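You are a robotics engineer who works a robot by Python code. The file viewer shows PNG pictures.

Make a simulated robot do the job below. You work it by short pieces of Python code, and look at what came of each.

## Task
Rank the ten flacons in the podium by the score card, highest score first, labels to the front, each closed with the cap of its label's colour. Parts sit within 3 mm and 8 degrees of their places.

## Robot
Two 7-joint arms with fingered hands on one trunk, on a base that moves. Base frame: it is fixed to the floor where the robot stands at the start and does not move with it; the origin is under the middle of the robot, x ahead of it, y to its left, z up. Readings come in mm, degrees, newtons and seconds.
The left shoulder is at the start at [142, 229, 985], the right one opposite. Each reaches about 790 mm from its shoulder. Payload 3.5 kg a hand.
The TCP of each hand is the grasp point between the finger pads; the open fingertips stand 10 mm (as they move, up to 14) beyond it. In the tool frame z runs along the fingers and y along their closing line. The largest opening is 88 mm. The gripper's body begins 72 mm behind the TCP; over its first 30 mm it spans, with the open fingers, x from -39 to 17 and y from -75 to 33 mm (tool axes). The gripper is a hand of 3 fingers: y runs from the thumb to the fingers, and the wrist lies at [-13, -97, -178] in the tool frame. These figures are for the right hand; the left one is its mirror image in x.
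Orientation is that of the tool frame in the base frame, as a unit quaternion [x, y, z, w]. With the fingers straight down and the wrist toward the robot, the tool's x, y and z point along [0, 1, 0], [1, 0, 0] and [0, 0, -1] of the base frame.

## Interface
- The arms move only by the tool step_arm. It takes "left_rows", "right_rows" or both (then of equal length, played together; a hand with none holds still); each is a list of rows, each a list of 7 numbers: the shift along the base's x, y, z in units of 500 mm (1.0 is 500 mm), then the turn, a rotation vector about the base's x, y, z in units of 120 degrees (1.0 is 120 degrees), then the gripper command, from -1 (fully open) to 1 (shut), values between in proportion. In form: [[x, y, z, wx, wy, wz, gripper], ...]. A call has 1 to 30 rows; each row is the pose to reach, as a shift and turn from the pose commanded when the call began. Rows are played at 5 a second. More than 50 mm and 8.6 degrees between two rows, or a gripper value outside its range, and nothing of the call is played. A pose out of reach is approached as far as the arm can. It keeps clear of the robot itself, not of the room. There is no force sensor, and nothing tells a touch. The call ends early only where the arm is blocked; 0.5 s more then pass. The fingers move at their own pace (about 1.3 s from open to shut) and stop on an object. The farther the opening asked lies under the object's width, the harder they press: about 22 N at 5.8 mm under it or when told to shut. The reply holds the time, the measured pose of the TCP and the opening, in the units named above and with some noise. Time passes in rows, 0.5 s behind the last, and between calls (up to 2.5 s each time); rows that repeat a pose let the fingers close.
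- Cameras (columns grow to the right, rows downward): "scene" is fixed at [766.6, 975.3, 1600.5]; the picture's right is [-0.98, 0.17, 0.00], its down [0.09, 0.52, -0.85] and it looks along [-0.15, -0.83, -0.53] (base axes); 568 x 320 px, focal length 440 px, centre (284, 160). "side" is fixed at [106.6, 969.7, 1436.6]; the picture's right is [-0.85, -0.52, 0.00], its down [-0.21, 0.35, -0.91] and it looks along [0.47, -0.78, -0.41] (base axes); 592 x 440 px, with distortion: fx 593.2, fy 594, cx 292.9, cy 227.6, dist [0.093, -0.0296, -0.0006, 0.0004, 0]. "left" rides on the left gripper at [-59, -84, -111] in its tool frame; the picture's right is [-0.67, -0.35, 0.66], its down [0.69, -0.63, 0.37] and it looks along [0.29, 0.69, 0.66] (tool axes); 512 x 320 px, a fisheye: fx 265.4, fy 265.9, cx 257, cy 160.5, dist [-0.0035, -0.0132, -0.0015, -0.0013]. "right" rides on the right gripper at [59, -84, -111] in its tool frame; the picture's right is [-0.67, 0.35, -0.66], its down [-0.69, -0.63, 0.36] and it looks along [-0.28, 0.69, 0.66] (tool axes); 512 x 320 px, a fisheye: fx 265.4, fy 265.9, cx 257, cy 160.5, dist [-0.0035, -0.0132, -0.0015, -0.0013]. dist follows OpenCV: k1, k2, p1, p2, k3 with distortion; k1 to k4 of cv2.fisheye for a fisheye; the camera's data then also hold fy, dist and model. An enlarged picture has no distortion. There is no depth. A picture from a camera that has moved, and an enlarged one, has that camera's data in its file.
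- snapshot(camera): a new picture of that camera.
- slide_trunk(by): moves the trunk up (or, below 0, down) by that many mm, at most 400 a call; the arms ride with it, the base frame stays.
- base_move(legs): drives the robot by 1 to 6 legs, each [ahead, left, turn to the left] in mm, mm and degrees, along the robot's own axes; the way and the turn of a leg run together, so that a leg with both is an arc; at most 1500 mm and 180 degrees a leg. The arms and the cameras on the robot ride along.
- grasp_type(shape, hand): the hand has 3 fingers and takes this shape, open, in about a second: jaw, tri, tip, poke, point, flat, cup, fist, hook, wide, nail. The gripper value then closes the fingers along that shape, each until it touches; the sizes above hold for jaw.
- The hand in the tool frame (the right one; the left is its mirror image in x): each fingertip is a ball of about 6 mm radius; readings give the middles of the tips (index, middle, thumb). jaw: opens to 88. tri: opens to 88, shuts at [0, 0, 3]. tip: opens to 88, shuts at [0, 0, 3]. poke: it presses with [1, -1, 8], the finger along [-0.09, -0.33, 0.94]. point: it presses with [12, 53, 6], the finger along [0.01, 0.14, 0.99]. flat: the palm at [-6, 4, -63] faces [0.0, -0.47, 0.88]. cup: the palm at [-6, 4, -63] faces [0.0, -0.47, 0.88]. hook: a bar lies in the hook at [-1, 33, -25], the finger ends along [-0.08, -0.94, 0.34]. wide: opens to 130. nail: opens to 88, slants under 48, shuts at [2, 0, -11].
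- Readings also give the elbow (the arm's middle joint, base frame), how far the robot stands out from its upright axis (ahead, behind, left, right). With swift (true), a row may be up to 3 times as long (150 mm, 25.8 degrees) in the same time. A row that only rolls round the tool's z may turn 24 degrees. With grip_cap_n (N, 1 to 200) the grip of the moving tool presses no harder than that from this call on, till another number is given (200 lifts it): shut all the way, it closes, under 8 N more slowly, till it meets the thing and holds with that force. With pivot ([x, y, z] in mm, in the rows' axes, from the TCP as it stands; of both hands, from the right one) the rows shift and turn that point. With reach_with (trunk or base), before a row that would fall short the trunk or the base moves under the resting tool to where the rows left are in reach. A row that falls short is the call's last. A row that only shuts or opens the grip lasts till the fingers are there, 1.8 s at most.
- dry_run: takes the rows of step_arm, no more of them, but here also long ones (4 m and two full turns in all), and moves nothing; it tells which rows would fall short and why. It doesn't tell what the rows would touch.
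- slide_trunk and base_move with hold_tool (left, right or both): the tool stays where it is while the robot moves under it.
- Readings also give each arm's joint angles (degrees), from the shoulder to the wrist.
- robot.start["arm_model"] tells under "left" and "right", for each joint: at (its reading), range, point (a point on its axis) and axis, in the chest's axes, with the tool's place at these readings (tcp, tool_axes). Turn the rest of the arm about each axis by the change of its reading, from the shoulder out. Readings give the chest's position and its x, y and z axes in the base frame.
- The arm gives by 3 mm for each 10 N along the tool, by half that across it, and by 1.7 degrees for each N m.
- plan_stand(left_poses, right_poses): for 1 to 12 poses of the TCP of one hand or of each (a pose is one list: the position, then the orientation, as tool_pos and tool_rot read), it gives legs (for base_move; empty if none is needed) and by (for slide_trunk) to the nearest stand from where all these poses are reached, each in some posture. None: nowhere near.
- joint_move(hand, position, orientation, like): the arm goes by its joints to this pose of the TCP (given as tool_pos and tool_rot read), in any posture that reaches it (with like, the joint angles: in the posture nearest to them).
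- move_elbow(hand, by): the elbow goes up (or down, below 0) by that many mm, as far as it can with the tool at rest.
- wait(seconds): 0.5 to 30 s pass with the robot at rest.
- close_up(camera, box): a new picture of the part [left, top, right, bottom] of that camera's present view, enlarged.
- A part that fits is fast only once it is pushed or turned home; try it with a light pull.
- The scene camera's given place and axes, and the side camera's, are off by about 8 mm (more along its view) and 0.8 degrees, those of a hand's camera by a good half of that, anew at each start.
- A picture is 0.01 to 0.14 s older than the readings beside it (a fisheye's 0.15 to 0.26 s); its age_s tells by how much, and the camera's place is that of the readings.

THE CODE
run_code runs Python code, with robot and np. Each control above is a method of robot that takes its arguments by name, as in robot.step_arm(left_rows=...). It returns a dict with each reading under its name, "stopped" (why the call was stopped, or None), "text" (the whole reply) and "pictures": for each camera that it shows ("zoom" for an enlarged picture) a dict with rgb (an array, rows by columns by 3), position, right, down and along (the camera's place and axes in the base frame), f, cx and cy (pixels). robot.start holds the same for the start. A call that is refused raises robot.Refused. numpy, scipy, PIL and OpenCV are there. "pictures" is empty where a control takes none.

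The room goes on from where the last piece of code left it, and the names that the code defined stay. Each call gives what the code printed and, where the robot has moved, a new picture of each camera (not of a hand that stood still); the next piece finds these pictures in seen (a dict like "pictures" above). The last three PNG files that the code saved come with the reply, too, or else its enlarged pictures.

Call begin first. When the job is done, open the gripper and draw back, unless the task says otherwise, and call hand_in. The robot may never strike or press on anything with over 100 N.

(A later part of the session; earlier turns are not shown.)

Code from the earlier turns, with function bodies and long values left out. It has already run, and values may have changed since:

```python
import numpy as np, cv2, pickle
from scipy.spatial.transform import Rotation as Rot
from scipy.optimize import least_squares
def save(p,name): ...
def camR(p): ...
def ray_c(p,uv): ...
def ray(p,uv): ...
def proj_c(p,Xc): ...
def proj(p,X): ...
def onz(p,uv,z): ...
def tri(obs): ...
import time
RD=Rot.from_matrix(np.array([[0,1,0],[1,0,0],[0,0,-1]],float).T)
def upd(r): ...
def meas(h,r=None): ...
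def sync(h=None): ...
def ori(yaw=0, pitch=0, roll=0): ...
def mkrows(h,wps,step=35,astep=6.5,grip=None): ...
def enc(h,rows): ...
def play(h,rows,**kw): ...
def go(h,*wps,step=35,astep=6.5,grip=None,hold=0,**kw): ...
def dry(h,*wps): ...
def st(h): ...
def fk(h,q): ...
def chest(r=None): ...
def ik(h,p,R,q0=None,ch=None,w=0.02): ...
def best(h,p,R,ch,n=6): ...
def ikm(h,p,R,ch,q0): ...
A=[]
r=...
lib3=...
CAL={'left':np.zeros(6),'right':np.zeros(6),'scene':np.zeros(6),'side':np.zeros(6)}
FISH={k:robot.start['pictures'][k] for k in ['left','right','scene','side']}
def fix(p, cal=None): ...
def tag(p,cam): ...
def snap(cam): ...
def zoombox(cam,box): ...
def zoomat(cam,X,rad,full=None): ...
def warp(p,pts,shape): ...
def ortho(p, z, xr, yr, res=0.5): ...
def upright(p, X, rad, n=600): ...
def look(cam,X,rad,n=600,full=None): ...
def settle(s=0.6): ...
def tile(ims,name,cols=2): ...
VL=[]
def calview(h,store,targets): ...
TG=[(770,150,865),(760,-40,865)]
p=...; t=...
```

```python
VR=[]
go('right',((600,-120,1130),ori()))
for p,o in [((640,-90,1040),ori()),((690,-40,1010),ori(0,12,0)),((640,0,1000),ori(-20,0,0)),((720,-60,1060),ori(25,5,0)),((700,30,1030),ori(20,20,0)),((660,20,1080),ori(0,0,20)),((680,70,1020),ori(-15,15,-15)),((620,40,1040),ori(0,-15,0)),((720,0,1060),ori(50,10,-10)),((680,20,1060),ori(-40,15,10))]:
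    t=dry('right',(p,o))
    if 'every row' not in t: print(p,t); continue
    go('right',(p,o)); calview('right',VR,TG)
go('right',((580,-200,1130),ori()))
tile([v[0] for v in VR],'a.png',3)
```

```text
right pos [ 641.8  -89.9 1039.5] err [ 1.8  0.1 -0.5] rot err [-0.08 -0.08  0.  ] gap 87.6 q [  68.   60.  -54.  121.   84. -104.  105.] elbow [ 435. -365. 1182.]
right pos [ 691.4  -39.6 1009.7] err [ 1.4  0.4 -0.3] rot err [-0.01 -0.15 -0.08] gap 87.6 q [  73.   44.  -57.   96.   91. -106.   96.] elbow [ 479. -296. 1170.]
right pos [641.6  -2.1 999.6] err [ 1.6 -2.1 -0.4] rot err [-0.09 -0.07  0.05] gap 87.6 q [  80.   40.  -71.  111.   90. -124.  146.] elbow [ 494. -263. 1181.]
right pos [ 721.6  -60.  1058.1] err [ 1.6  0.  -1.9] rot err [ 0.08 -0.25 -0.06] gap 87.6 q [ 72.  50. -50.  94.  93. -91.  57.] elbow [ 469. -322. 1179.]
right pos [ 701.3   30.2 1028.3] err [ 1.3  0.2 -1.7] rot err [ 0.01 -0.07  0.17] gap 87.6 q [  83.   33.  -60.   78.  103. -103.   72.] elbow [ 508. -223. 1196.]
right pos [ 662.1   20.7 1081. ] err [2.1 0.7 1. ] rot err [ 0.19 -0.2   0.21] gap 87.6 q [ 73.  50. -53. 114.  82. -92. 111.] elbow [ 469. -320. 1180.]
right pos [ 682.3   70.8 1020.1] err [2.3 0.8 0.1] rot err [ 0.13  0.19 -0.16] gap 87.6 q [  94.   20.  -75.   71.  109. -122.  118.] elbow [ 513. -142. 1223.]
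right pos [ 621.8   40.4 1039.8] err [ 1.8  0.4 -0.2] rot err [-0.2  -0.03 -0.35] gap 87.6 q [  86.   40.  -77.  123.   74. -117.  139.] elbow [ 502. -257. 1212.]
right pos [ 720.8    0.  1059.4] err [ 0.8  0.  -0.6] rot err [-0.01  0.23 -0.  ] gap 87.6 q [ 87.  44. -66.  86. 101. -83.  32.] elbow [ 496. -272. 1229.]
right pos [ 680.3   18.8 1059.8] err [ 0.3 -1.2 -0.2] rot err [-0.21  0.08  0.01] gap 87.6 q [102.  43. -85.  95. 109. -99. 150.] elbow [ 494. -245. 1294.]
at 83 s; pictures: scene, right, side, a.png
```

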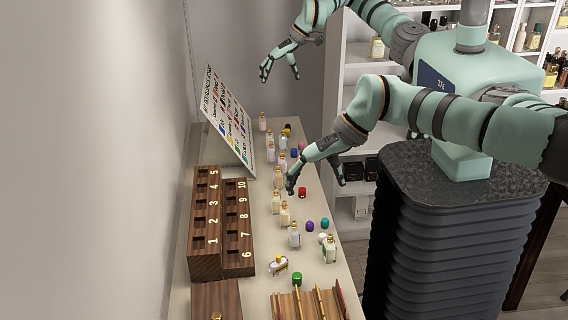

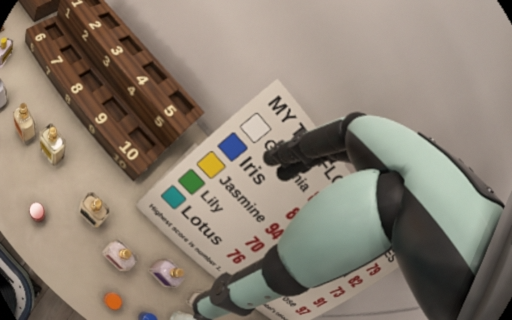

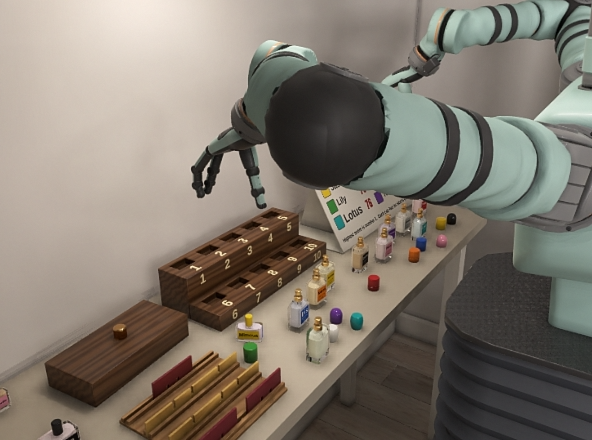

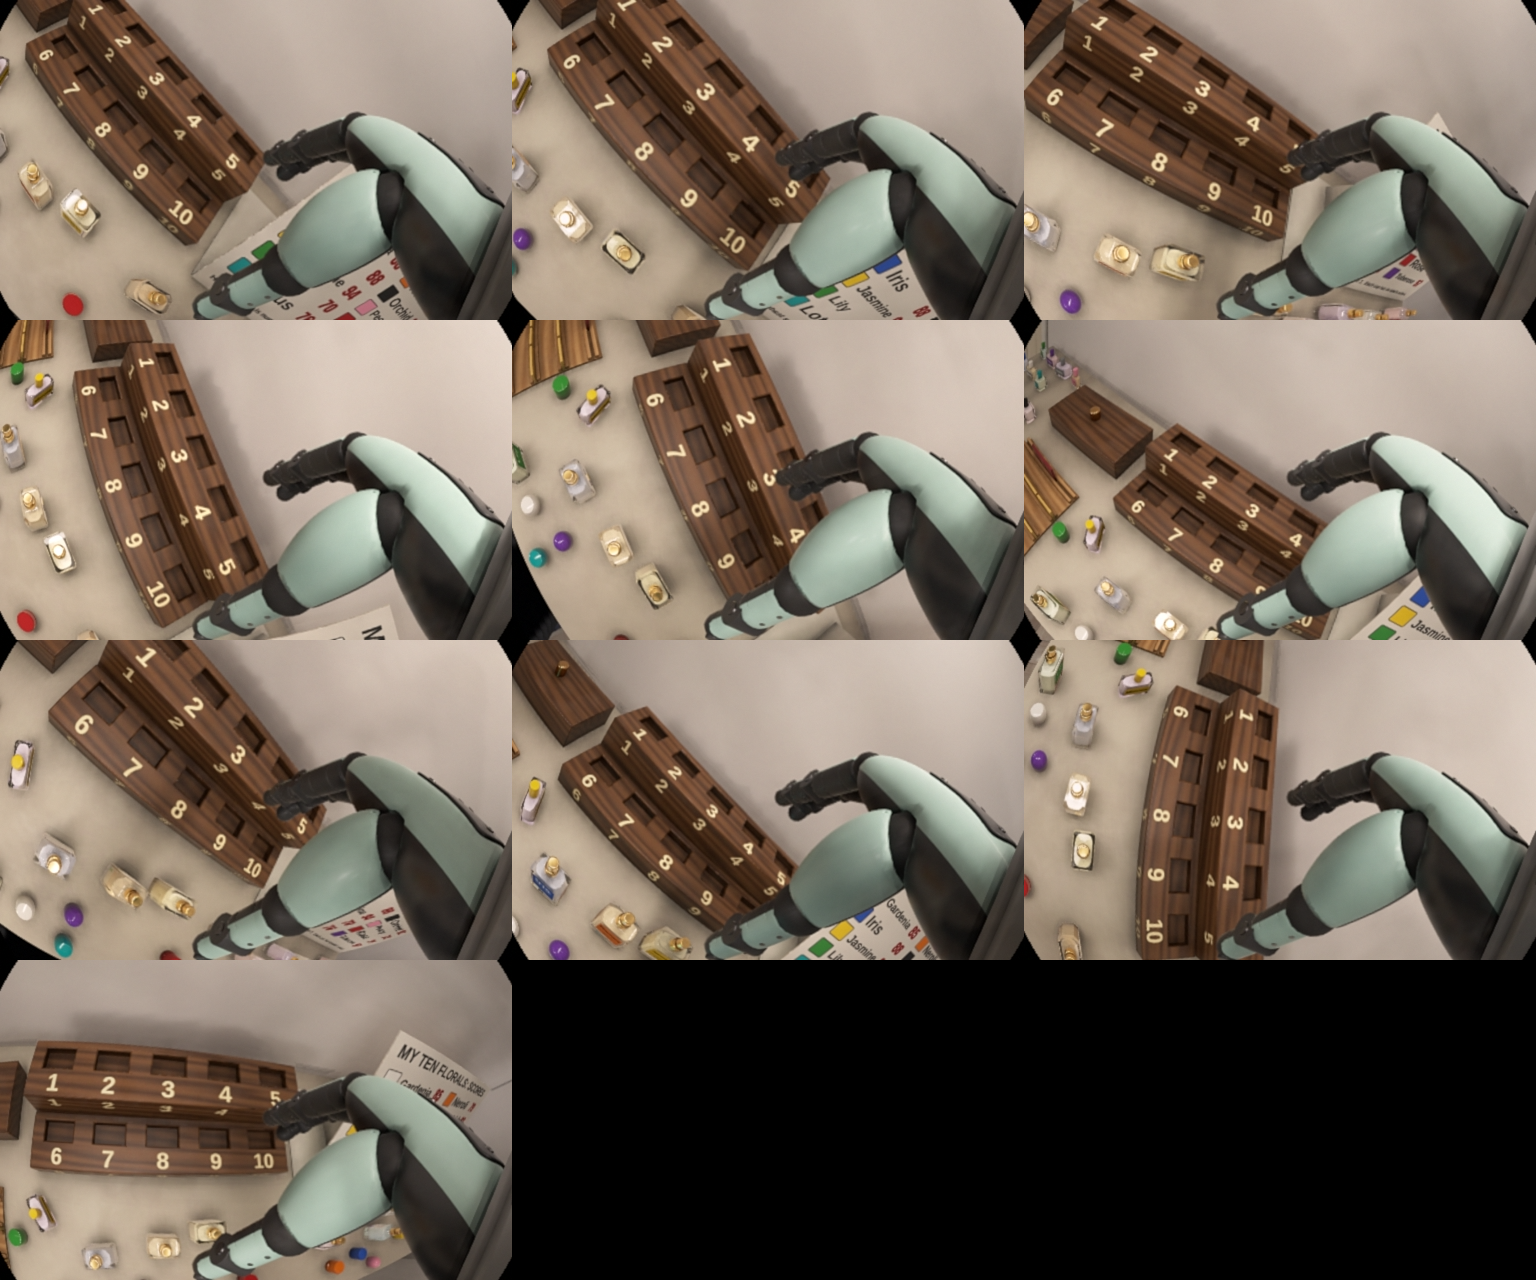

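```python
from scipy import ndimage as ndi
DG={}
for k in range(5):
    DG[k+1]=np.array([800.5-4.3*k,184-73*k,892.5]); DG[k+6]=np.array([726-4.3*k,188-73*k,839.5])
def digit_obs(p,k,w=24,res=0.25,dbg=None):
    X=DG[k]; H,W=p['rgb'].shape[:2]
    cs=proj(p,[X+[a,b,0] for a in(-14,14) for b in(-16,16)])
    if cs.min()<2 or cs[:,0].max()>W-2 or cs[:,1].max()>H-2: return None
    im=ortho(p,X[2],(X[0]-w,X[0]+w),(X[1]-w,X[1]+w),res).astype(float)
    g=im[...,1]; 
    c=g[int(len(g)*.25):int(len(g)*.75),int(len(g)*.25):int(len(g)*.75)]
    hi=np.percentile(c,95); lo=np.percentile(c,30)
    if hi-lo<60: return None
    m=(g>(hi+lo)/2)&(im[...,0]>=im[...,1]-2)
    L,n=ndi.label(m); keep=np.zeros_like(m)
    for i in range(1,n+1):
        mm=L==i; a=mm.sum()*res*res; cy,cx=ndi.center_of_mass(mm)
        if a>25 and abs(cy*res-w)<11 and abs(cx*res-w)<14 and not(mm[0].any() or mm[-1].any() or mm[:,0].any() or mm[:,-1].any()): keep|=mm
    if not keep.any(): return None
    cy,cx=ndi.center_of_mass(keep); Y=np.array([X[0]+w-cy*res,X[1]+w-cx*res,X[2]])
    return proj(p,Y)[0],keep.sum()*res*res,Y
def collect():
    obs=[]
    for V in (VL,VR):
        for vi,(f,zs) in enumerate(V):
            for p in [f]+zs:
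                p=fix(p)
                for k in DG:
                    o=digit_obs(p,k)
                    if o: obs.append((p,k,o[0],o[1],vi))
    out=[]
    for k in DG:
        med=np.median([o[3] for o in obs if o[1]==k and 'model' not in o[0]])
        out+=[o for o in obs if o[1]==k and abs(o[3]/med-1)<(0.2 if 'model' in o[0] else 0.08)]
    return out
def ba(obs):
    ks=sorted(DG); rays=[ray_c(o[0],o[2])[0] for o in obs]
    def f(x):
        cal={'left':x[:6],'right':x[6:12]}; Xs=dict(zip(ks,x[12:].reshape(-1,3))); r=[]
        Rs={h:Rot.from_rotvec(np.radians(cal[h][3:])).as_matrix() for h in cal}
        for o,d in zip(obs,rays):
            p=o[0]; h=p['cam']; Xc=Rs[h].T@(p['R0'].T@(Xs[o[1]]-p['pos0'])-cal[h][:3])
            r.append((Xc-d*(d@Xc))*(0.5 if 'model' in p else 1))
        return np.r_[np.concatenate(r),x[:12]*0.01]
    s=least_squares(f,np.r_[CAL['left'],CAL['right'],np.concatenate([DG[k] for k in ks])],loss='soft_l1',f_scale=0.3)
    CAL['left'],CAL['right']=s.x[:6],s.x[6:12]
    for k,X in zip(ks,s.x[12:].reshape(-1,3)): DG[k]=X
    r=np.linalg.norm(s.fun[:-12].reshape(-1,3),axis=1)
    print(len(obs),'rms',np.sqrt((r**2).mean()),np.median(r),CAL['left'],CAL['right']); return r,s
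for it in range(2):
    obs=collect(); r,s=ba(obs)
for k in sorted(DG): print(k,DG[k])
for h in ['left','right']:
    for vi in range(10):
        for fish in (True,False):
            rr=[s.fun[:-12].reshape(-1,3)[i] for i,o in enumerate(obs) if o[0]['cam']==h and o[4]==vi and ('model' in o[0])==fish]
            if rr: print(h,vi,fish,len(rr),np.mean(rr,0),end=' | ')
        print()
```

```text
225 rms 0.6669710380698438 0.5443185835232809 [-1.49 -0.3   5.79 -0.05 -0.2   0.25] [-0.17 -0.72 11.6   0.51 -0.36 -0.19]
317 rms 0.696047054530678 0.5522548158498813 [-0.82 -1.21  5.97 -0.15 -0.28  0.21] [-0.47 -1.01 12.19  0.52 -0.3  -0.24]
1 [811.45 185.43 890.31]
2 [808.61 111.73 890.6 ]
3 [805.77  37.28 890.67]
4 [801.94 -36.33 890.39]
5 [ 799.32 -108.79  889.84]
6 [734.65 189.11 836.9 ]
7 [734.17 115.02 836.49]
8 [728.38  41.67 836.72]
9 [725.36 -32.28 836.13]
10 [ 721.25 -106.65  836.2 ]
left 0 True 8 [0.03 0.12 0.01] | left 0 False 10 [-0.33 -0.27  0.1 ] | 
left 1 True 7 [ 0.09  0.05 -0.06] | left 1 False 10 [-0.22 -0.36 -0.08] | 
left 2 True 7 [ 0.33  0.63 -0.02] | left 2 False 10 [0.33 0.87 0.11] | 
left 3 True 7 [ 0.28  0.42 -0.03] | left 3 False 11 [ 0.25  0.32 -0.01] | 
left 4 True 7 [-0.2   0.1   0.03] | left 4 False 6 [-0.99 -0.44  0.12] | 
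left 5 True 8 [ 0.44  0.3  -0.18] | left 5 False 7 [ 0.3  -0.14 -0.09] | 
left 6 True 8 [ 0.56  0.04 -0.23] | left 6 False 8 [ 0.64 -0.43 -0.46] | 
left 7 True 4 [0.02 0.11 0.  ] | left 7 False 7 [-0.44 -0.56  0.23] | 
left 8 True 10 [-0.33  0.63  0.21] | left 8 False 8 [-1.27  0.59  0.54] | 
left 9 True 10 [ 0.24 -0.06 -0.07] | left 9 False 10 [-0.02 -0.75  0.05] | 
right 0 True 8 [-0.14  0.21 -0.05] | right 0 False 7 [-0.59 -0.13 -0.38] | 
right 1 True 9 [0.2  0.49 0.13] | right 1 False 8 [-0.08  0.59  0.18] | 
right 2 True 9 [0.1  0.07 0.07] | right 2 False 6 [-0.16 -0.23 -0.  ] | 
right 3 True 10 [ 0.15 -0.05  0.04] | right 3 False 9 [-0.23 -0.65 -0.13] | 
right 4 True 7 [ 0.06 -0.01  0.03] | right 4 False 7 [-0.47 -0.61 -0.09] | 
right 5 True 7 [0.49 0.72 0.04] | right 5 False 5 [0.24 0.76 0.  ] | 
right 6 True 8 [0.79 0.34 0.12] | right 6 False 7 [0.92 0.13 0.18] | 
right 7 True 5 [0.3  0.17 0.04] | right 7 False 7 [ 0.04 -0.34  0.  ] | 
right 8 True 9 [ 0.04 -0.16  0.08] | right 8 False 8 [-0.55 -0.92 -0.01] | 
right 9 True 10 [0.25 0.58 0.06] | right 9 False 8 [-0.07  0.22 -0.02] |
at 83 s; pictures: none, as the robot has not moved
```

```python
def ba2(obs,use,verbose=True,prior=0.01):
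    ks=sorted(DG)
    cam=np.array([o[0]['cam']=='right' for o in obs]).astype(int); fish=np.array(['model' in o[0] for o in obs])
    R0=np.array([o[0]['R0'] for o in obs]); p0=np.array([o[0]['pos0'] for o in obs]); ki=np.array([ks.index(o[1]) for o in obs])
    uv=np.array([o[2] for o in obs]); F=np.array([[o[0]['f'],o[0].get('fy',o[0]['f'])] for o in obs]); Cc=np.array([[o[0]['cx'],o[0]['cy']] for o in obs])
    kk=np.array(FISH['left']['dist'])
    def f(x,full=False):
        cal=x[:12].reshape(2,6); Xs=x[12:42].reshape(-1,3); e=x[42:]*use
        Rs=Rot.from_rotvec(np.radians(cal[:,3:])).as_matrix()
        Xc=np.einsum('nji,nj->ni',R0,Xs[ki]-p0)-cal[cam,:3]; Xc=np.einsum('nji,nj->ni',Rs[cam],Xc)
        off=np.where(fish[:,None],e[0:2],e[2:4]); sc=1+0.01*np.where(fish,e[4+cam],e[6+cam])
        n=(uv+off-Cc)/F/sc[:,None]; rr=np.linalg.norm(n,axis=1); th=rr.copy()
        for _ in range(8): th=rr/(1+kk[0]*th**2+kk[1]*th**4+kk[2]*th**6+kk[3]*th**8)
        th=np.where(fish,th,np.arctan(rr)); d=np.c_[n/rr[:,None]*np.sin(th)[:,None],np.cos(th)]
        r=(Xc-d*(d*Xc).sum(1)[:,None])
        if full: return r
        return np.r_[(r*np.where(fish,0.6,1)[:,None]).ravel(),x[:12]*prior,x[42:]*0.01]
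    s=least_squares(f,np.r_[CAL['left'],CAL['right'],np.concatenate([DG[k] for k in ks]),np.zeros(8)],loss='soft_l1',f_scale=0.3)
    r=f(s.x,True); rn=np.linalg.norm(r,axis=1)
    print(use,'rms zoom',np.sqrt((rn[~fish]**2).mean()).round(2),'fish',np.sqrt((rn[fish]**2).mean()).round(2),s.x[:6],s.x[6:12],s.x[42:],s.x[12:15],s.x[39:42])
    return s,r
for use in ([0]*8,[1,1,1,1,0,0,0,0],[1,1,1,1,1,1,1,1]):
    s,r=ba2(obs,np.array(use))
for h in ['left','right']:
    for vi in range(10):
        for fish in (True,False):
            rr=[r[i] for i,o in enumerate(obs) if o[0]['cam']==h and o[4]==vi and ('model' in o[0])==fish]
            if rr: print(h,vi,fish,len(rr),np.mean(rr,0),np.std(rr,0),end=' | ')
        print()
for h,V in (('left',VL),('right',VR)):
    for f,zs in V:
        tp,tR=f['tool']; print(h,tR.inv().apply(f['pos0']-tp),np.degrees((tR.inv()*Rot.from_matrix(f['R0'])).as_rotvec()))
```

```text
[0 0 0 0 0 0 0 0] rms zoom 0.84 fish 1.04 [-0.8  -1.17  5.89 -0.15 -0.29  0.2 ] [-0.32 -0.97 12.15  0.53 -0.31 -0.24] [0. 0. 0. 0. 0. 0. 0. 0.] [811.44 185.45 890.36] [ 721.25 -106.68  836.24]
[1 1 1 1 0 0 0 0] rms zoom 0.81 fish 0.87 [-0.92 -1.59  5.89 -0.16 -0.31  0.2 ] [-0.75 -1.3  12.02  0.54 -0.28 -0.25] [0.46 0.6  0.21 0.25 0.   0.   0.   0.  ] [811.43 185.42 890.41] [ 721.36 -106.84  835.98]
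[1 1 1 1 1 1 1 1] rms zoom 0.78 fish 0.85 [-0.89 -1.67  4.21 -0.19 -0.29  0.17] [-1.23 -1.19 15.46  0.56 -0.2  -0.28] [ 0.56  0.59  0.24  0.21  0.52 -1.02  0.67 -1.22] [811.1  185.3  890.56] [ 721.35 -106.9   836.11]
left 0 True 8 [-0.19 -0.24 -0.02] [0.17 0.16 0.23] | left 0 False 10 [-0.17 -0.13  0.06] [0.07 0.13 0.07] | 
left 1 True 7 [-0.14 -0.18 -0.02] [0.13 0.2  0.12] | left 1 False 10 [-0.15 -0.14  0.01] [0.11 0.13 0.05] | 
left 2 True 7 [0.31 0.95 0.05] [0.18 0.17 0.16] | left 2 False 10 [0.37 1.08 0.2 ] [0.2  0.09 0.26] | 
left 3 True 7 [ 0.28  0.37 -0.06] [0.25 0.14 0.13] | left 3 False 11 [ 0.46  0.48 -0.08] [0.28 0.18 0.08] | 
left 4 True 7 [-0.84 -0.32  0.1 ] [0.24 0.35 0.11] | left 4 False 6 [-0.82 -0.37  0.04] [0.24 0.45 0.08] | 
left 5 True 8 [ 0.39  0.01 -0.16] [0.12 0.1  0.09] | left 5 False 7 [ 0.55  0.06 -0.25] [0.06 0.06 0.11] | 
left 6 True 8 [ 0.73 -0.29 -0.4 ] [0.18 0.16 0.32] | left 6 False 8 [ 0.73 -0.22 -0.41] [0.19 0.13 0.27] | 
left 7 True 4 [-0.34 -0.24  0.2 ] [0.09 0.19 0.08] | left 7 False 7 [-0.31 -0.36  0.12] [0.2  0.19 0.1 ] | 
left 8 True 10 [-1.19  0.63  0.47] [0.36 0.19 0.18] | left 8 False 8 [-1.13  0.61  0.44] [0.34 0.13 0.17] | 
left 9 True 10 [ 0.08 -0.49  0.02] [0.18 0.17 0.05] | left 9 False 10 [ 0.09 -0.47  0.  ] [0.15 0.12 0.08] | 
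right 0 True 8 [-0.51  0.05 -0.21] [0.24 0.19 0.1 ] | right 0 False 7 [-0.43  0.02 -0.3 ] [0.1  0.14 0.22] | 
right 1 True 9 [0.13 0.64 0.13] [0.18 0.26 0.16] | right 1 False 8 [0.03 0.66 0.13] [0.29 0.29 0.16] | 
right 2 True 9 [-0.09 -0.24 -0.04] [0.27 0.19 0.08] | right 2 False 6 [-0.1  -0.16 -0.08] [0.18 0.15 0.18] | 
right 3 True 10 [-0.03 -0.45 -0.06] [0.16 0.19 0.08] | right 3 False 9 [-0.03 -0.42 -0.04] [0.15 0.19 0.09] | 
right 4 True 7 [-0.3  -0.31 -0.05] [0.1  0.16 0.11] | right 4 False 7 [-0.28 -0.32 -0.01] [0.14 0.24 0.11] | 
right 5 True 7 [0.48 0.93 0.03] [0.16 0.27 0.13] | right 5 False 5 [0.5  0.96 0.12] [0.1  0.32 0.15] | 
right 6 True 8 [1.15 0.27 0.17] [0.31 0.23 0.24] | right 6 False 7 [0.98 0.21 0.19] [0.33 0.2  0.23] | 
right 7 True 5 [ 0.16 -0.17  0.07] [0.07 0.18 0.05] | right 7 False 7 [ 0.21 -0.22  0.1 ] [0.19 0.09 0.05] | 
right 8 True 9 [-0.39 -0.68  0.03] [0.23 0.4  0.24] | right 8 False 8 [-0.4  -0.59  0.05] [0.22 0.48 0.18] | 
right 9 True 10 [0.13 0.67 0.05] [0.35 0.91 0.1 ] | right 9 False 8 [ 0.03  0.37 -0.01] [0.19 0.14 0.12] | 
left [ -59.67  -83.67 -109.83] [ -41.53  -46.76 -130.86]
left [ -58.16  -83.66 -109.84] [ -41.55  -46.88 -130.84]
left [ -59.64  -84.9  -110.8 ] [ -41.67  -46.84 -130.67]
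left [ -58.9   -84.18 -110.28] [ -41.58  -47.09 -130.89]
left [ -58.9   -83.25 -108.73] [ -41.56  -46.89 -130.56]
left [ -57.13  -84.02 -109.41] [ -41.47  -47.03 -130.75]
left [ -57.63  -83.68 -110.23] [ -41.49  -46.82 -130.78]
left [ -57.44  -84.99 -109.51] [ -41.59  -46.93 -130.85]
left [ -58.23  -83.53 -110.27] [ -41.64  -46.7  -130.9 ]
left [ -57.63  -84.12 -109.25] [ -41.62  -46.78 -130.88]
right [  57.45  -81.95 -109.6 ] [-41.48  46.96 130.79]
right [  59.8   -83.29 -111.18] [-41.59  46.84 130.81]
right [  58.99  -83.72 -111.41] [-41.52  46.97 130.72]
right [  57.55  -83.89 -109.47] [-41.63  46.98 130.6 ]
right [  57.18  -83.56 -110.55] [-41.55  46.86 130.85]
right [  57.78  -84.51 -109.59] [-41.57  46.95 130.78]
right [  59.21  -83.05 -108.56] [-41.58  46.91 130.84]
right [  58.33  -84.24 -109.5 ] [-41.46  46.82 130.73]
right [  57.51  -84.36 -110.61] [-41.69  46.7  130.79]
right [  58.67  -83.13 -109.69] [-41.44  46.93 130.68]
at 83 s; pictures: none, as the robot has not moved
```

```python
TC={}
for h,V in (('left',VL),('right',VR)):
    TC[h]=(np.mean([f['tool'][1].inv().apply(f['pos0']-f['tool'][0]) for f,_ in V],0), Rot.concatenate([f['tool'][1].inv()*Rot.from_matrix(f['R0']) for f,_ in V]).mean())
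    print(h,TC[h][0],TC[h][1].as_matrix().T)
cmdL=[((660,220,1040),ori()),((700,200,1000),ori(0,10,0)),((640,140,1000),ori(20,0,0)),((740,260,1020),ori(-25,5,0))]+[((700,120,1030),ori(-20,20,0)),((660,120,1080),ori(0,0,-20)),((680,60,1020),ori(15,15,15)),((620,60,1040),ori(0,-15,0)),((720,140,1060),ori(-50,10,10)),((680,100,1060),ori(40,15,-10))]
cmdR=[((640,-90,1040),ori()),((690,-40,1010),ori(0,12,0)),((640,0,1000),ori(-20,0,0)),((720,-60,1060),ori(25,5,0)),((700,30,1030),ori(20,20,0)),((660,20,1080),ori(0,0,20)),((680,70,1020),ori(-15,15,-15)),((620,40,1040),ori(0,-15,0)),((720,0,1060),ori(50,10,-10)),((680,20,1060),ori(-40,15,10))]
def variant(wc,wt,wm):
    out=[]
    for o in obs:
        p=dict(o[0]); h=p['cam']; tp,tR=p['tool']; cp,cR=(cmdL if h=='left' else cmdR)[o[4]]
        ps=[p['pos0'],tp+tR.apply(TC[h][0]),np.array(cp)+cR.apply(TC[h][0])]; Rs=Rot.concatenate([Rot.from_matrix(p['R0']),tR*TC[h][1],cR*TC[h][1]])
        w=np.array([wc,wt,wm],float); w/=w.sum()
        p['pos0']=w@np.array(ps); p['R0']=Rs.mean(weights=w).as_matrix(); out.append((p,)+o[1:])
    return out
for w in [(1,0,0),(0,1,0),(0,0,1),(1,1,0),(1,1,1),(1,0,1)]:
    print(w,end=' '); s,r=ba2(variant(*w),np.array([1,1,1,1,0,0,0,0]))
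```

```text
left [ -58.33  -84.   -109.82] [[-0.67 -0.35  0.66]
 [ 0.69 -0.63  0.37]
 [ 0.29  0.69  0.66]]
right [  58.25  -83.57 -110.02] [[-0.67  0.35 -0.66]
 [-0.69 -0.63  0.37]
 [-0.28  0.69  0.66]]
(1, 0, 0) [1 1 1 1 0 0 0 0] rms zoom 0.81 fish 0.87 [-0.92 -1.59  5.89 -0.16 -0.31  0.2 ] [-0.75 -1.3  12.02  0.54 -0.28 -0.25] [0.46 0.6  0.21 0.25 0.   0.   0.   0.  ] [811.43 185.42 890.41] [ 721.36 -106.84  835.98]
(0, 1, 0) [1 1 1 1 0 0 0 0] rms zoom 0.73 fish 0.79 [-2.73  2.55  3.51  0.31 -0.19  0.18] [-0.62 -3.48  9.16  0.03 -0.27 -0.17] [ 0.43  0.47  0.   -0.04  0.    0.    0.    0.  ] [812.13 187.13 889.53] [ 719.05 -107.13  836.52]
(0, 0, 1) [1 1 1 1 0 0 0 0] rms zoom 1.38 fish 1.3 [-2.03 -0.82  5.68 -0.08 -0.42  0.12] [-0.5  -5.52 11.71  0.03 -0.34 -0.26] [0.71 0.54 0.92 0.17 0.   0.   0.   0.  ] [809.97 186.21 892.44] [ 719.99 -105.76  837.41]
(1, 1, 0) [1 1 1 1 0 0 0 0] rms zoom 0.61 fish 0.69 [-1.97  0.09  4.85  0.05 -0.23  0.24] [-0.42 -2.47 10.65  0.27 -0.3  -0.2 ] [0.44 0.5  0.09 0.01 0.   0.   0.   0.  ] [811.77 186.13 890.27] [ 720.25 -107.01  836.21]
(1, 1, 1) [1 1 1 1 0 0 0 0] rms zoom 0.61 fish 0.66 [-2.02 -0.21  5.09  0.01 -0.28  0.17] [-0.18 -3.55 11.1   0.18 -0.37 -0.26] [0.54 0.59 0.4  0.25 0.   0.   0.   0.  ] [811.18 186.17 890.81] [ 720.28 -106.87  836.16]
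(1, 0, 1) [1 1 1 1 0 0 0 0] rms zoom 0.73 fish 0.77 [-1.78 -0.97  5.69 -0.1  -0.33  0.12] [-0.33 -3.47 11.79  0.31 -0.37 -0.31] [0.58 0.71 0.55 0.58 0.   0.   0.   0.  ] [810.79 186.2  890.98] [ 720.77 -106.56  836.14]
at 83 s; pictures: none, as the robot has not moved
```

```python
def tag(p,cam):
    p=dict(p); p['cam']=cam; p['R0']=camR(p); p['pos0']=np.array(p['position'],float)
    if cam in('left','right'):
        tp,tR=p['tool']=meas(cam); p['raw']=(p['pos0'],p['R0'])
        p2=tp+tR.apply(TC[cam][0])
        if np.linalg.norm(p2-p['pos0'])<5:
            p['pos0']=(p['pos0']+p2)/2; p['R0']=Rot.concatenate([Rot.from_matrix(p['R0']),tR*TC[cam][1]]).mean().as_matrix()
        else: print('stale tool reading',np.linalg.norm(p2-p['pos0']))
    if 'model' in p: p['cx']=p['cx']-0.5; p['cy']=p['cy']-0.5
    else: p['cx']=p['cx']-0.5; p['cy']=p['cy']-0.5
    return fix(p)
def retag(p):
    p=dict(p); h=p['cam']; tp,tR=p['tool']; p['raw']=(p['pos0'],p['R0'])
    p['pos0']=(p['pos0']+tp+tR.apply(TC[h][0]))/2; p['R0']=Rot.concatenate([Rot.from_matrix(p['R0']),tR*TC[h][1]]).mean().as_matrix()
    p['cx']-=0.5; p['cy']-=0.5; return p
VL2=[(retag(f),[retag(z) for z in zs]) for f,zs in VL]; VR2=[(retag(f),[retag(z) for z in zs]) for f,zs in VR]
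VL0,VR0=VL,VR; VL,VR=VL2,VR2
obs=collect()
def ba3(obs,sp=0.45,sr=0.07):
    ks=sorted(DG); keys=sorted(set((o[0]['cam'],o[4]) for o in obs)); vi=np.array([keys.index((o[0]['cam'],o[4])) for o in obs])
    cam=np.array([o[0]['cam']=='right' for o in obs]).astype(int); fish=np.array(['model' in o[0] for o in obs])
    R0=np.array([o[0]['R0'] for o in obs]); p0=np.array([o[0]['pos0'] for o in obs]); ki=np.array([ks.index(o[1]) for o in obs])
    d=np.array([ray_c(o[0],o[2])[0] for o in obs]); n=len(keys)
    def f(x,full=False):
        cal=x[:12].reshape(2,6); Xs=x[12:42].reshape(-1,3); dv=x[42:].reshape(n,6); c=cal[cam]+dv[vi]
        Rs=Rot.from_rotvec(np.radians(c[:,3:])).as_matrix()
        Xc=np.einsum('nji,nj->ni',R0,Xs[ki]-p0)-c[:,:3]; Xc=np.einsum('nji,nj->ni',Rs,Xc)
        r=(Xc-d*(d*Xc).sum(1)[:,None])
        if full: return r
        r=r/np.where(fish,0.3,0.15)[:,None]; r=r/np.sqrt(np.sqrt(1+(r**2).sum(1)/4))[:,None]
        return np.r_[r.ravel(),(cal/[4,4,8,.5,.5,.5]).ravel(),(dv/[sp,sp,sp,sr,sr,sr]).ravel()]
    s=least_squares(f,np.r_[CAL['left'],CAL['right'],np.concatenate([DG[k] for k in ks]),np.zeros(6*n)])
    r=f(s.x,True); rn=np.linalg.norm(r,axis=1); cov=np.linalg.inv(s.jac.T@s.jac)
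    print('med zoom',np.median(rn[~fish]).round(2),'fish',np.median(rn[fish]).round(2),s.x[:6],s.x[6:12],'sd',np.sqrt(np.diag(cov))[:15])
    dv=s.x[42:].reshape(n,6); print('dv sd',dv.std(0))
    CAL['left'],CAL['right']=s.x[:6],s.x[6:12]
    for k,X in zip(ks,s.x[12:42].reshape(-1,3)): DG[k]=X
    return dict(zip(keys,dv))
DV=ba3(obs); obs=collect(); DV=ba3(obs)
for k in sorted(DG): print(k,DG[k])
def vfix(h,vi,p): return fix(p,CAL[h]+DV[(h,vi)])
zb=np.mean([DG[k][2] for k in range(1,6)]); zf=np.mean([DG[k][2] for k in range(6,11)]); print(zb,zf)
ims=[]
for zz,xr in ((zb,(785,870)),(zf,(705,795))):
    ims.append(ortho(vfix('left',9,VL[9][1][0]),zz,xr,(-150,230),0.25)); ims.append(ortho(vfix('right',9,VR[9][1][1]),zz,xr,(-150,230),0.25))
tile([np.clip(i*1.6,0,255) for i in ims],'a.png',1)
```

```text
med zoom 0.06 fish 0.23 [-2.85 -0.1   4.82  0.05 -0.14  0.28] [-0.02 -3.13 10.46  0.2  -0.39 -0.21] sd [0.54 0.43 0.71 0.07 0.06 0.09 0.53 0.45 0.71 0.07 0.06 0.09 0.41 0.39 0.64]
dv sd [0.23 0.24 0.37 0.03 0.03 0.05]
med zoom 0.06 fish 0.23 [-2.85 -0.15  4.79  0.04 -0.14  0.28] [ 0.02 -3.15 10.45  0.2  -0.39 -0.21] sd [0.54 0.43 0.71 0.07 0.06 0.09 0.53 0.45 0.71 0.07 0.06 0.09 0.41 0.39 0.64]
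dv sd [0.23 0.24 0.37 0.03 0.03 0.05]
1 [811.57 186.19 890.99]
2 [808.57 112.2  890.94]
3 [805.38  37.53 890.95]
4 [801.52 -36.39 890.79]
5 [ 798.6  -109.2   890.75]
6 [734.57 190.21 836.98]
7 [733.74 115.68 836.97]
8 [727.66  42.12 836.91]
9 [724.36 -31.99 836.85]
10 [ 720.07 -106.75  836.78]
890.8830622726906 836.899325722837
at 83 s; pictures: a.png
```

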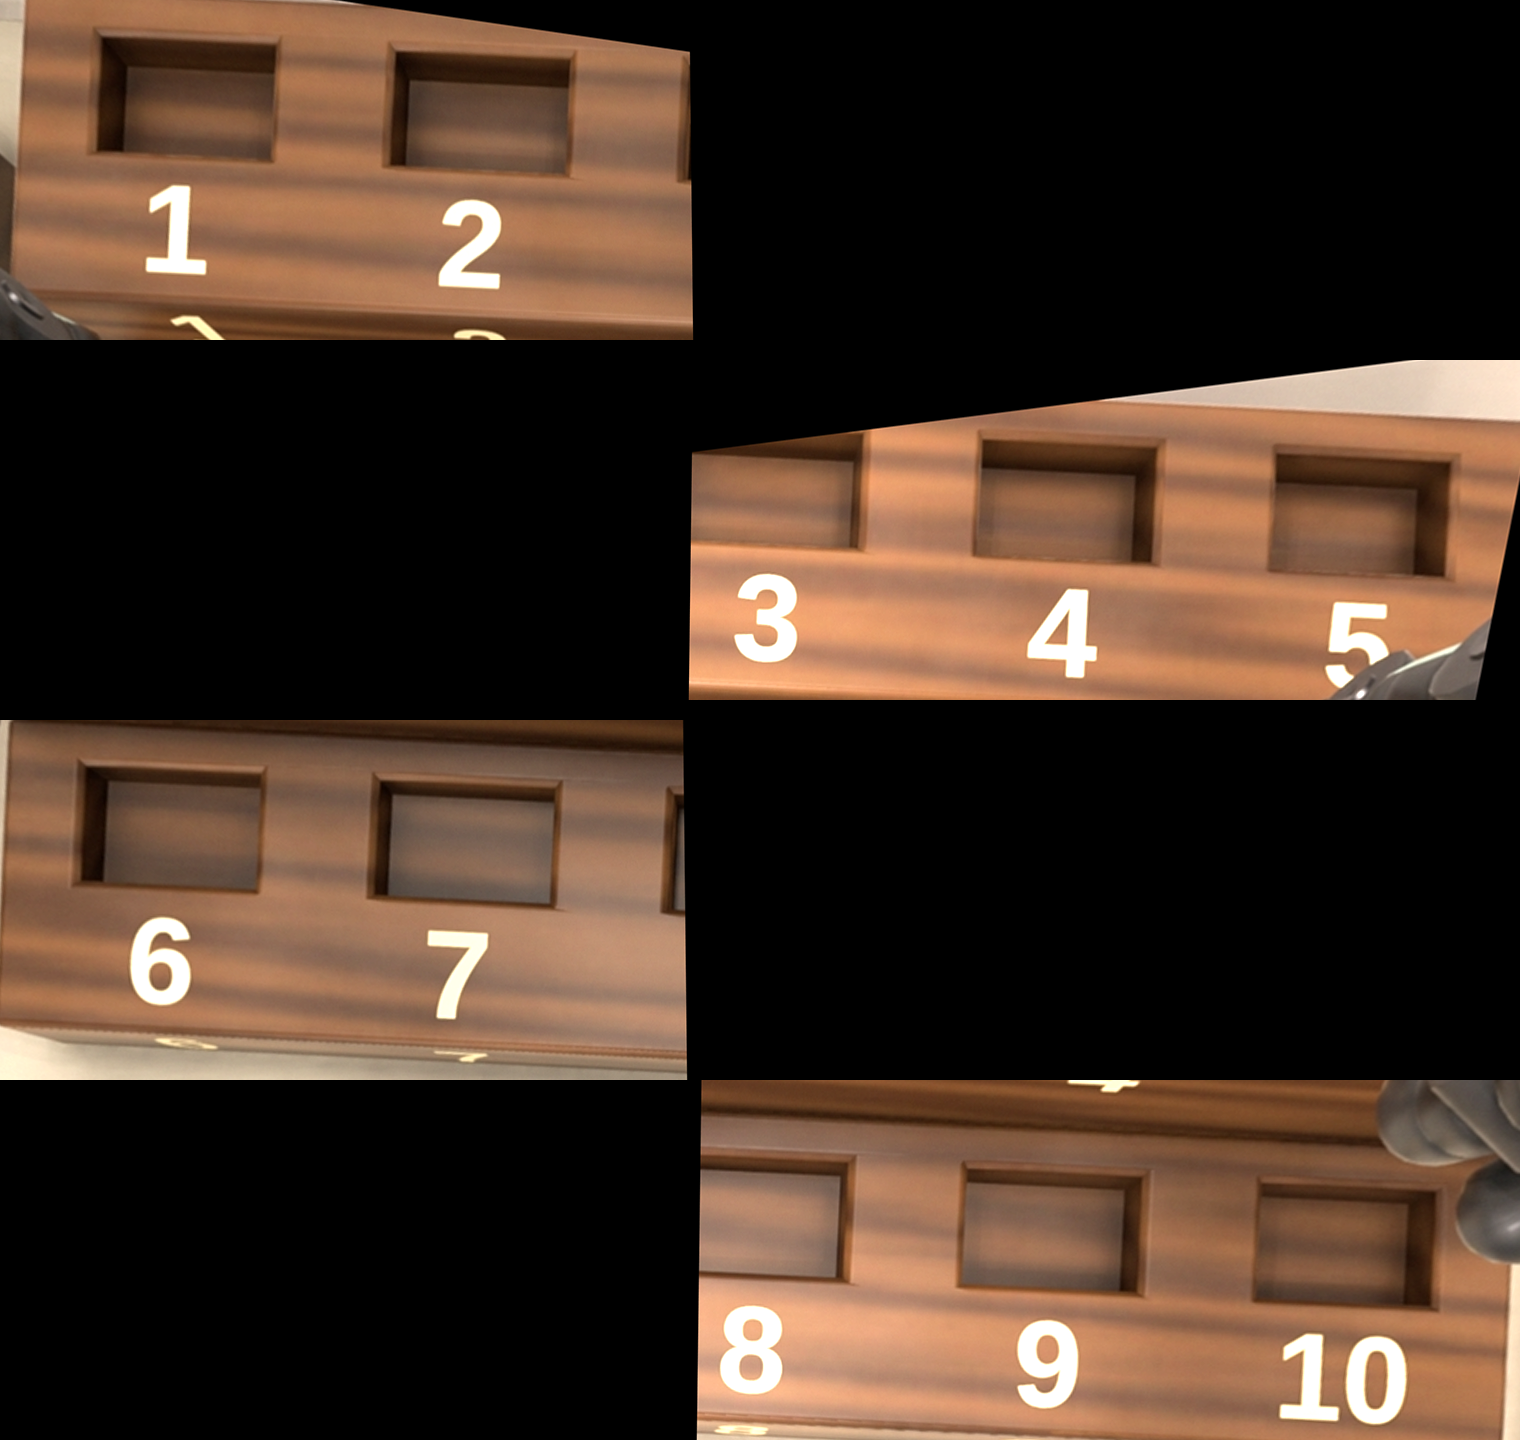

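```python
PA=-2.8; PO=np.array([838.95,36.4])
def pod(u,v,z):
    a=np.radians(PA); return np.array([PO[0]+u*np.cos(a)-v*np.sin(a),PO[1]+u*np.sin(a)+v*np.cos(a),z])
def orthoF(p,c,yaw,hw,hh,res=0.1):
    a=np.radians(yaw); us=np.arange(hh,-hh-1e-6,-res); vs=np.arange(hw,-hw-1e-6,-res); U,V=np.meshgrid(us,vs,indexing='ij')
    pts=np.c_[c[0]+U.ravel()*np.cos(a)-V.ravel()*np.sin(a),c[1]+U.ravel()*np.sin(a)+V.ravel()*np.cos(a),np.full(U.size,c[2])]
    return warp(p,pts,U.shape)
def slotc(k): return pod(0 if k<=5 else -77.7,73.8*(2-(k-1)%5),zb if k<=5 else zf)
def gridded(im,res,hw,hh,stepmm=5):
    im=np.ascontiguousarray(np.clip(im,0,255).astype(np.uint8))
    for v in np.arange(-int(hw/stepmm)*stepmm,hw,stepmm):
        c=int(round((hw-v)/res)); cv2.line(im,(c,0),(c,14 if v%10==0 else 7),(0,255,0),1); cv2.line(im,(c,im.shape[0]-8),(c,im.shape[0]),(0,255,0),1)
    for u in np.arange(-int(hh/stepmm)*stepmm,hh,stepmm):
        c=int(round((hh-u)/res)); cv2.line(im,(0,c),(14 if u%10==0 else 7,c),(0,255,0),1)
    cv2.drawMarker(im,(int(hw/res),int(hh/res)),(0,255,0),cv2.MARKER_CROSS,12,1); return im
ims=[]
for k,h,vi,zi in [(1,'left',9,0),(5,'right',9,1),(6,'left',9,0),(10,'right',9,1),(7,'left',1,0),(9,'right',1,1)]:
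    V=VL if h=='left' else VR; p=vfix(h,vi,V[vi][1][zi]); im=orthoF(p,slotc(k),PA,35,28)*1.8
    im=gridded(im,0.1,35,28); 
    for a in(-1,1):
        for b in (-1,1): cv2.circle(im,(int(350+a*236),int(280+b*161)),3,(0,255,255),1)
    ims.append(im); print(k,slotc(k),p['position']-slotc(k))
tile(ims,'a.png',2)
```

```text
1 [846.16 183.82 890.88] [-178.06 -141.71  302.12]
5 [ 831.74 -111.02  890.88] [-159.06  187.15  296.28]
6 [768.55 187.62 836.9 ] [-100.45 -145.51  356.1 ]
10 [ 754.13 -107.23  836.9 ] [-81.45 183.35 350.26]
7 [764.95 113.91 836.9 ] [-121.96   29.54  283.29]
9 [757.74 -33.52 836.9 ] [-117.57   52.07  290.52]
at 83 s; pictures: a.png
```

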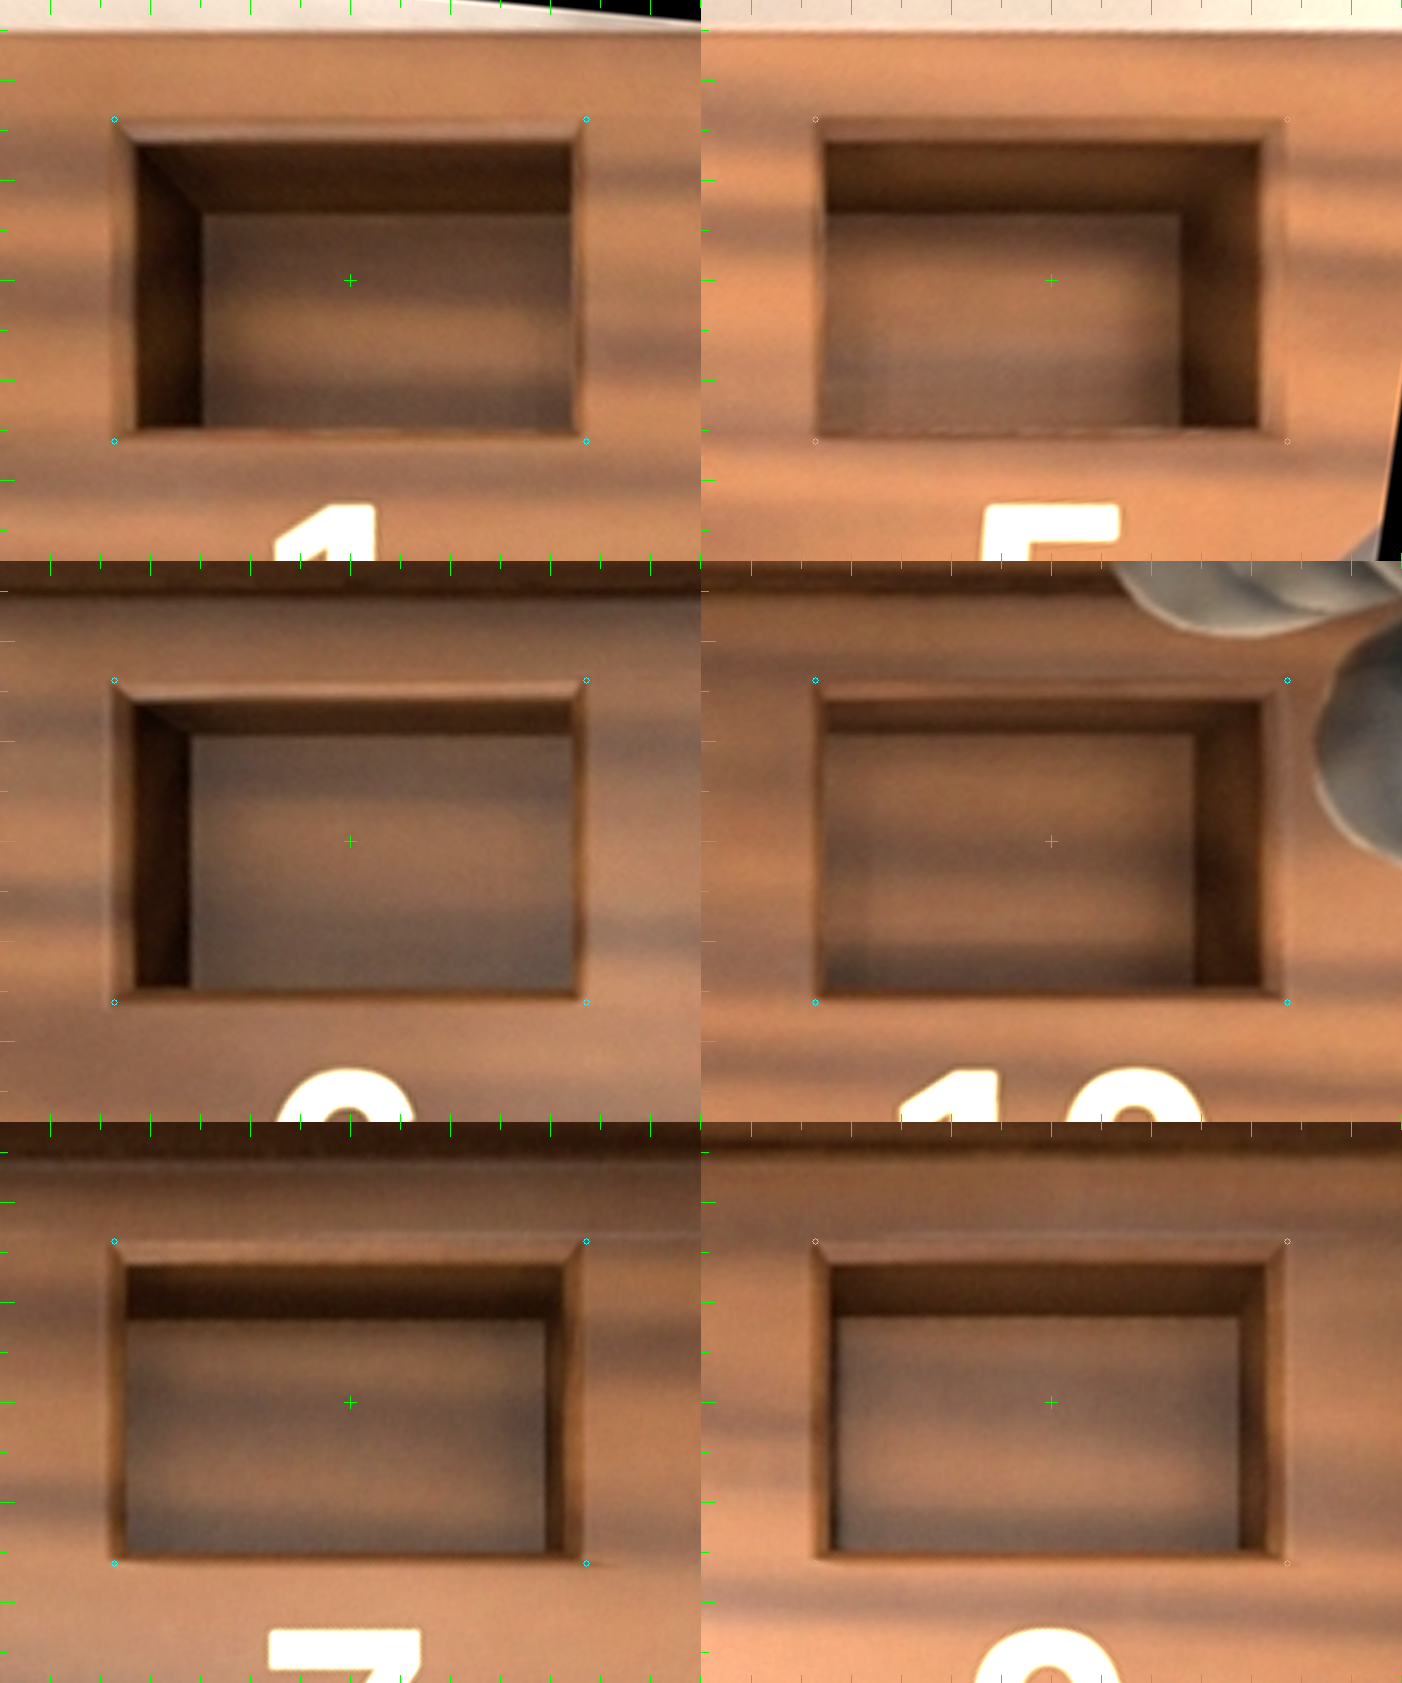

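```python
FL={'jas':[627,-9],'ner':[615,52],'iris':[606,137],'lily':[527,202],'orc':[604,-127],'peo':[579,-199],'tub':[602,-276],'gar':[596,-363],'lot':[548,-351],'ros':[600,-498]}
CP={'red':[540,-65],'green':[623,268],'purple':[550,85],'teal':[507,84],'white':[529,143],'orange':[514,-231],'blue':[521,-293],'pink':[485,-339],'yellow':[518,-434],'black':[506,-480]}
SV={k:[] for k in list(FL)+list(CP)+['mim']}
def tgt(k):
    if k=='mim': return np.array([655,230,825.])
    return np.r_[FL[k][:2],845] if k in FL else np.r_[CP[k][:2],814]
def survey(h,keys):
    settle(0.8); f=snap(h); out=[]
    for k in keys:
        X=tgt(k); uv=proj(f,X)[0]
        if not(15<uv[0]<497 and 12<uv[1]<308): print(k,'out of view',uv); continue
        z=zoomat(h,X,55 if k not in CP else 28,f); SV[k].append(z); out.append(upright(z,X,55 if k not in CP else 28,400))
    return out
go('left',((650,170,1000),ori(0,22,0))); a=survey('left',['iris','ner','jas','lily','green','purple','teal','white','mim']); st('left')
tile(a,'a.png',4)
go('left',((540,170,960),ori(0,5,0))); a=survey('left',['iris','ner','jas','lily','green','purple','teal','white','mim']); st('left')
tile(a,'b.png',4)
```

```text
left pos [650.3 169.5 998.8] err [ 0.3 -0.5 -1.2] rot err [ 0.1  -0.4   0.06] gap 87.7 q [ 95.  49. -89.  97. 106. -83.  94.] elbow [ 483.  425. 1270.]
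left pos [539.4 171.2 958.8] err [-0.6  1.2 -1.2] rot err [ 0.08 -0.22  0.08] gap 87.7 q [ 96.  53. -99. 135.  76. -91. 138.] elbow [ 478.  446. 1261.]
at 87 s; pictures: scene, left, side, a.png, b.png
```

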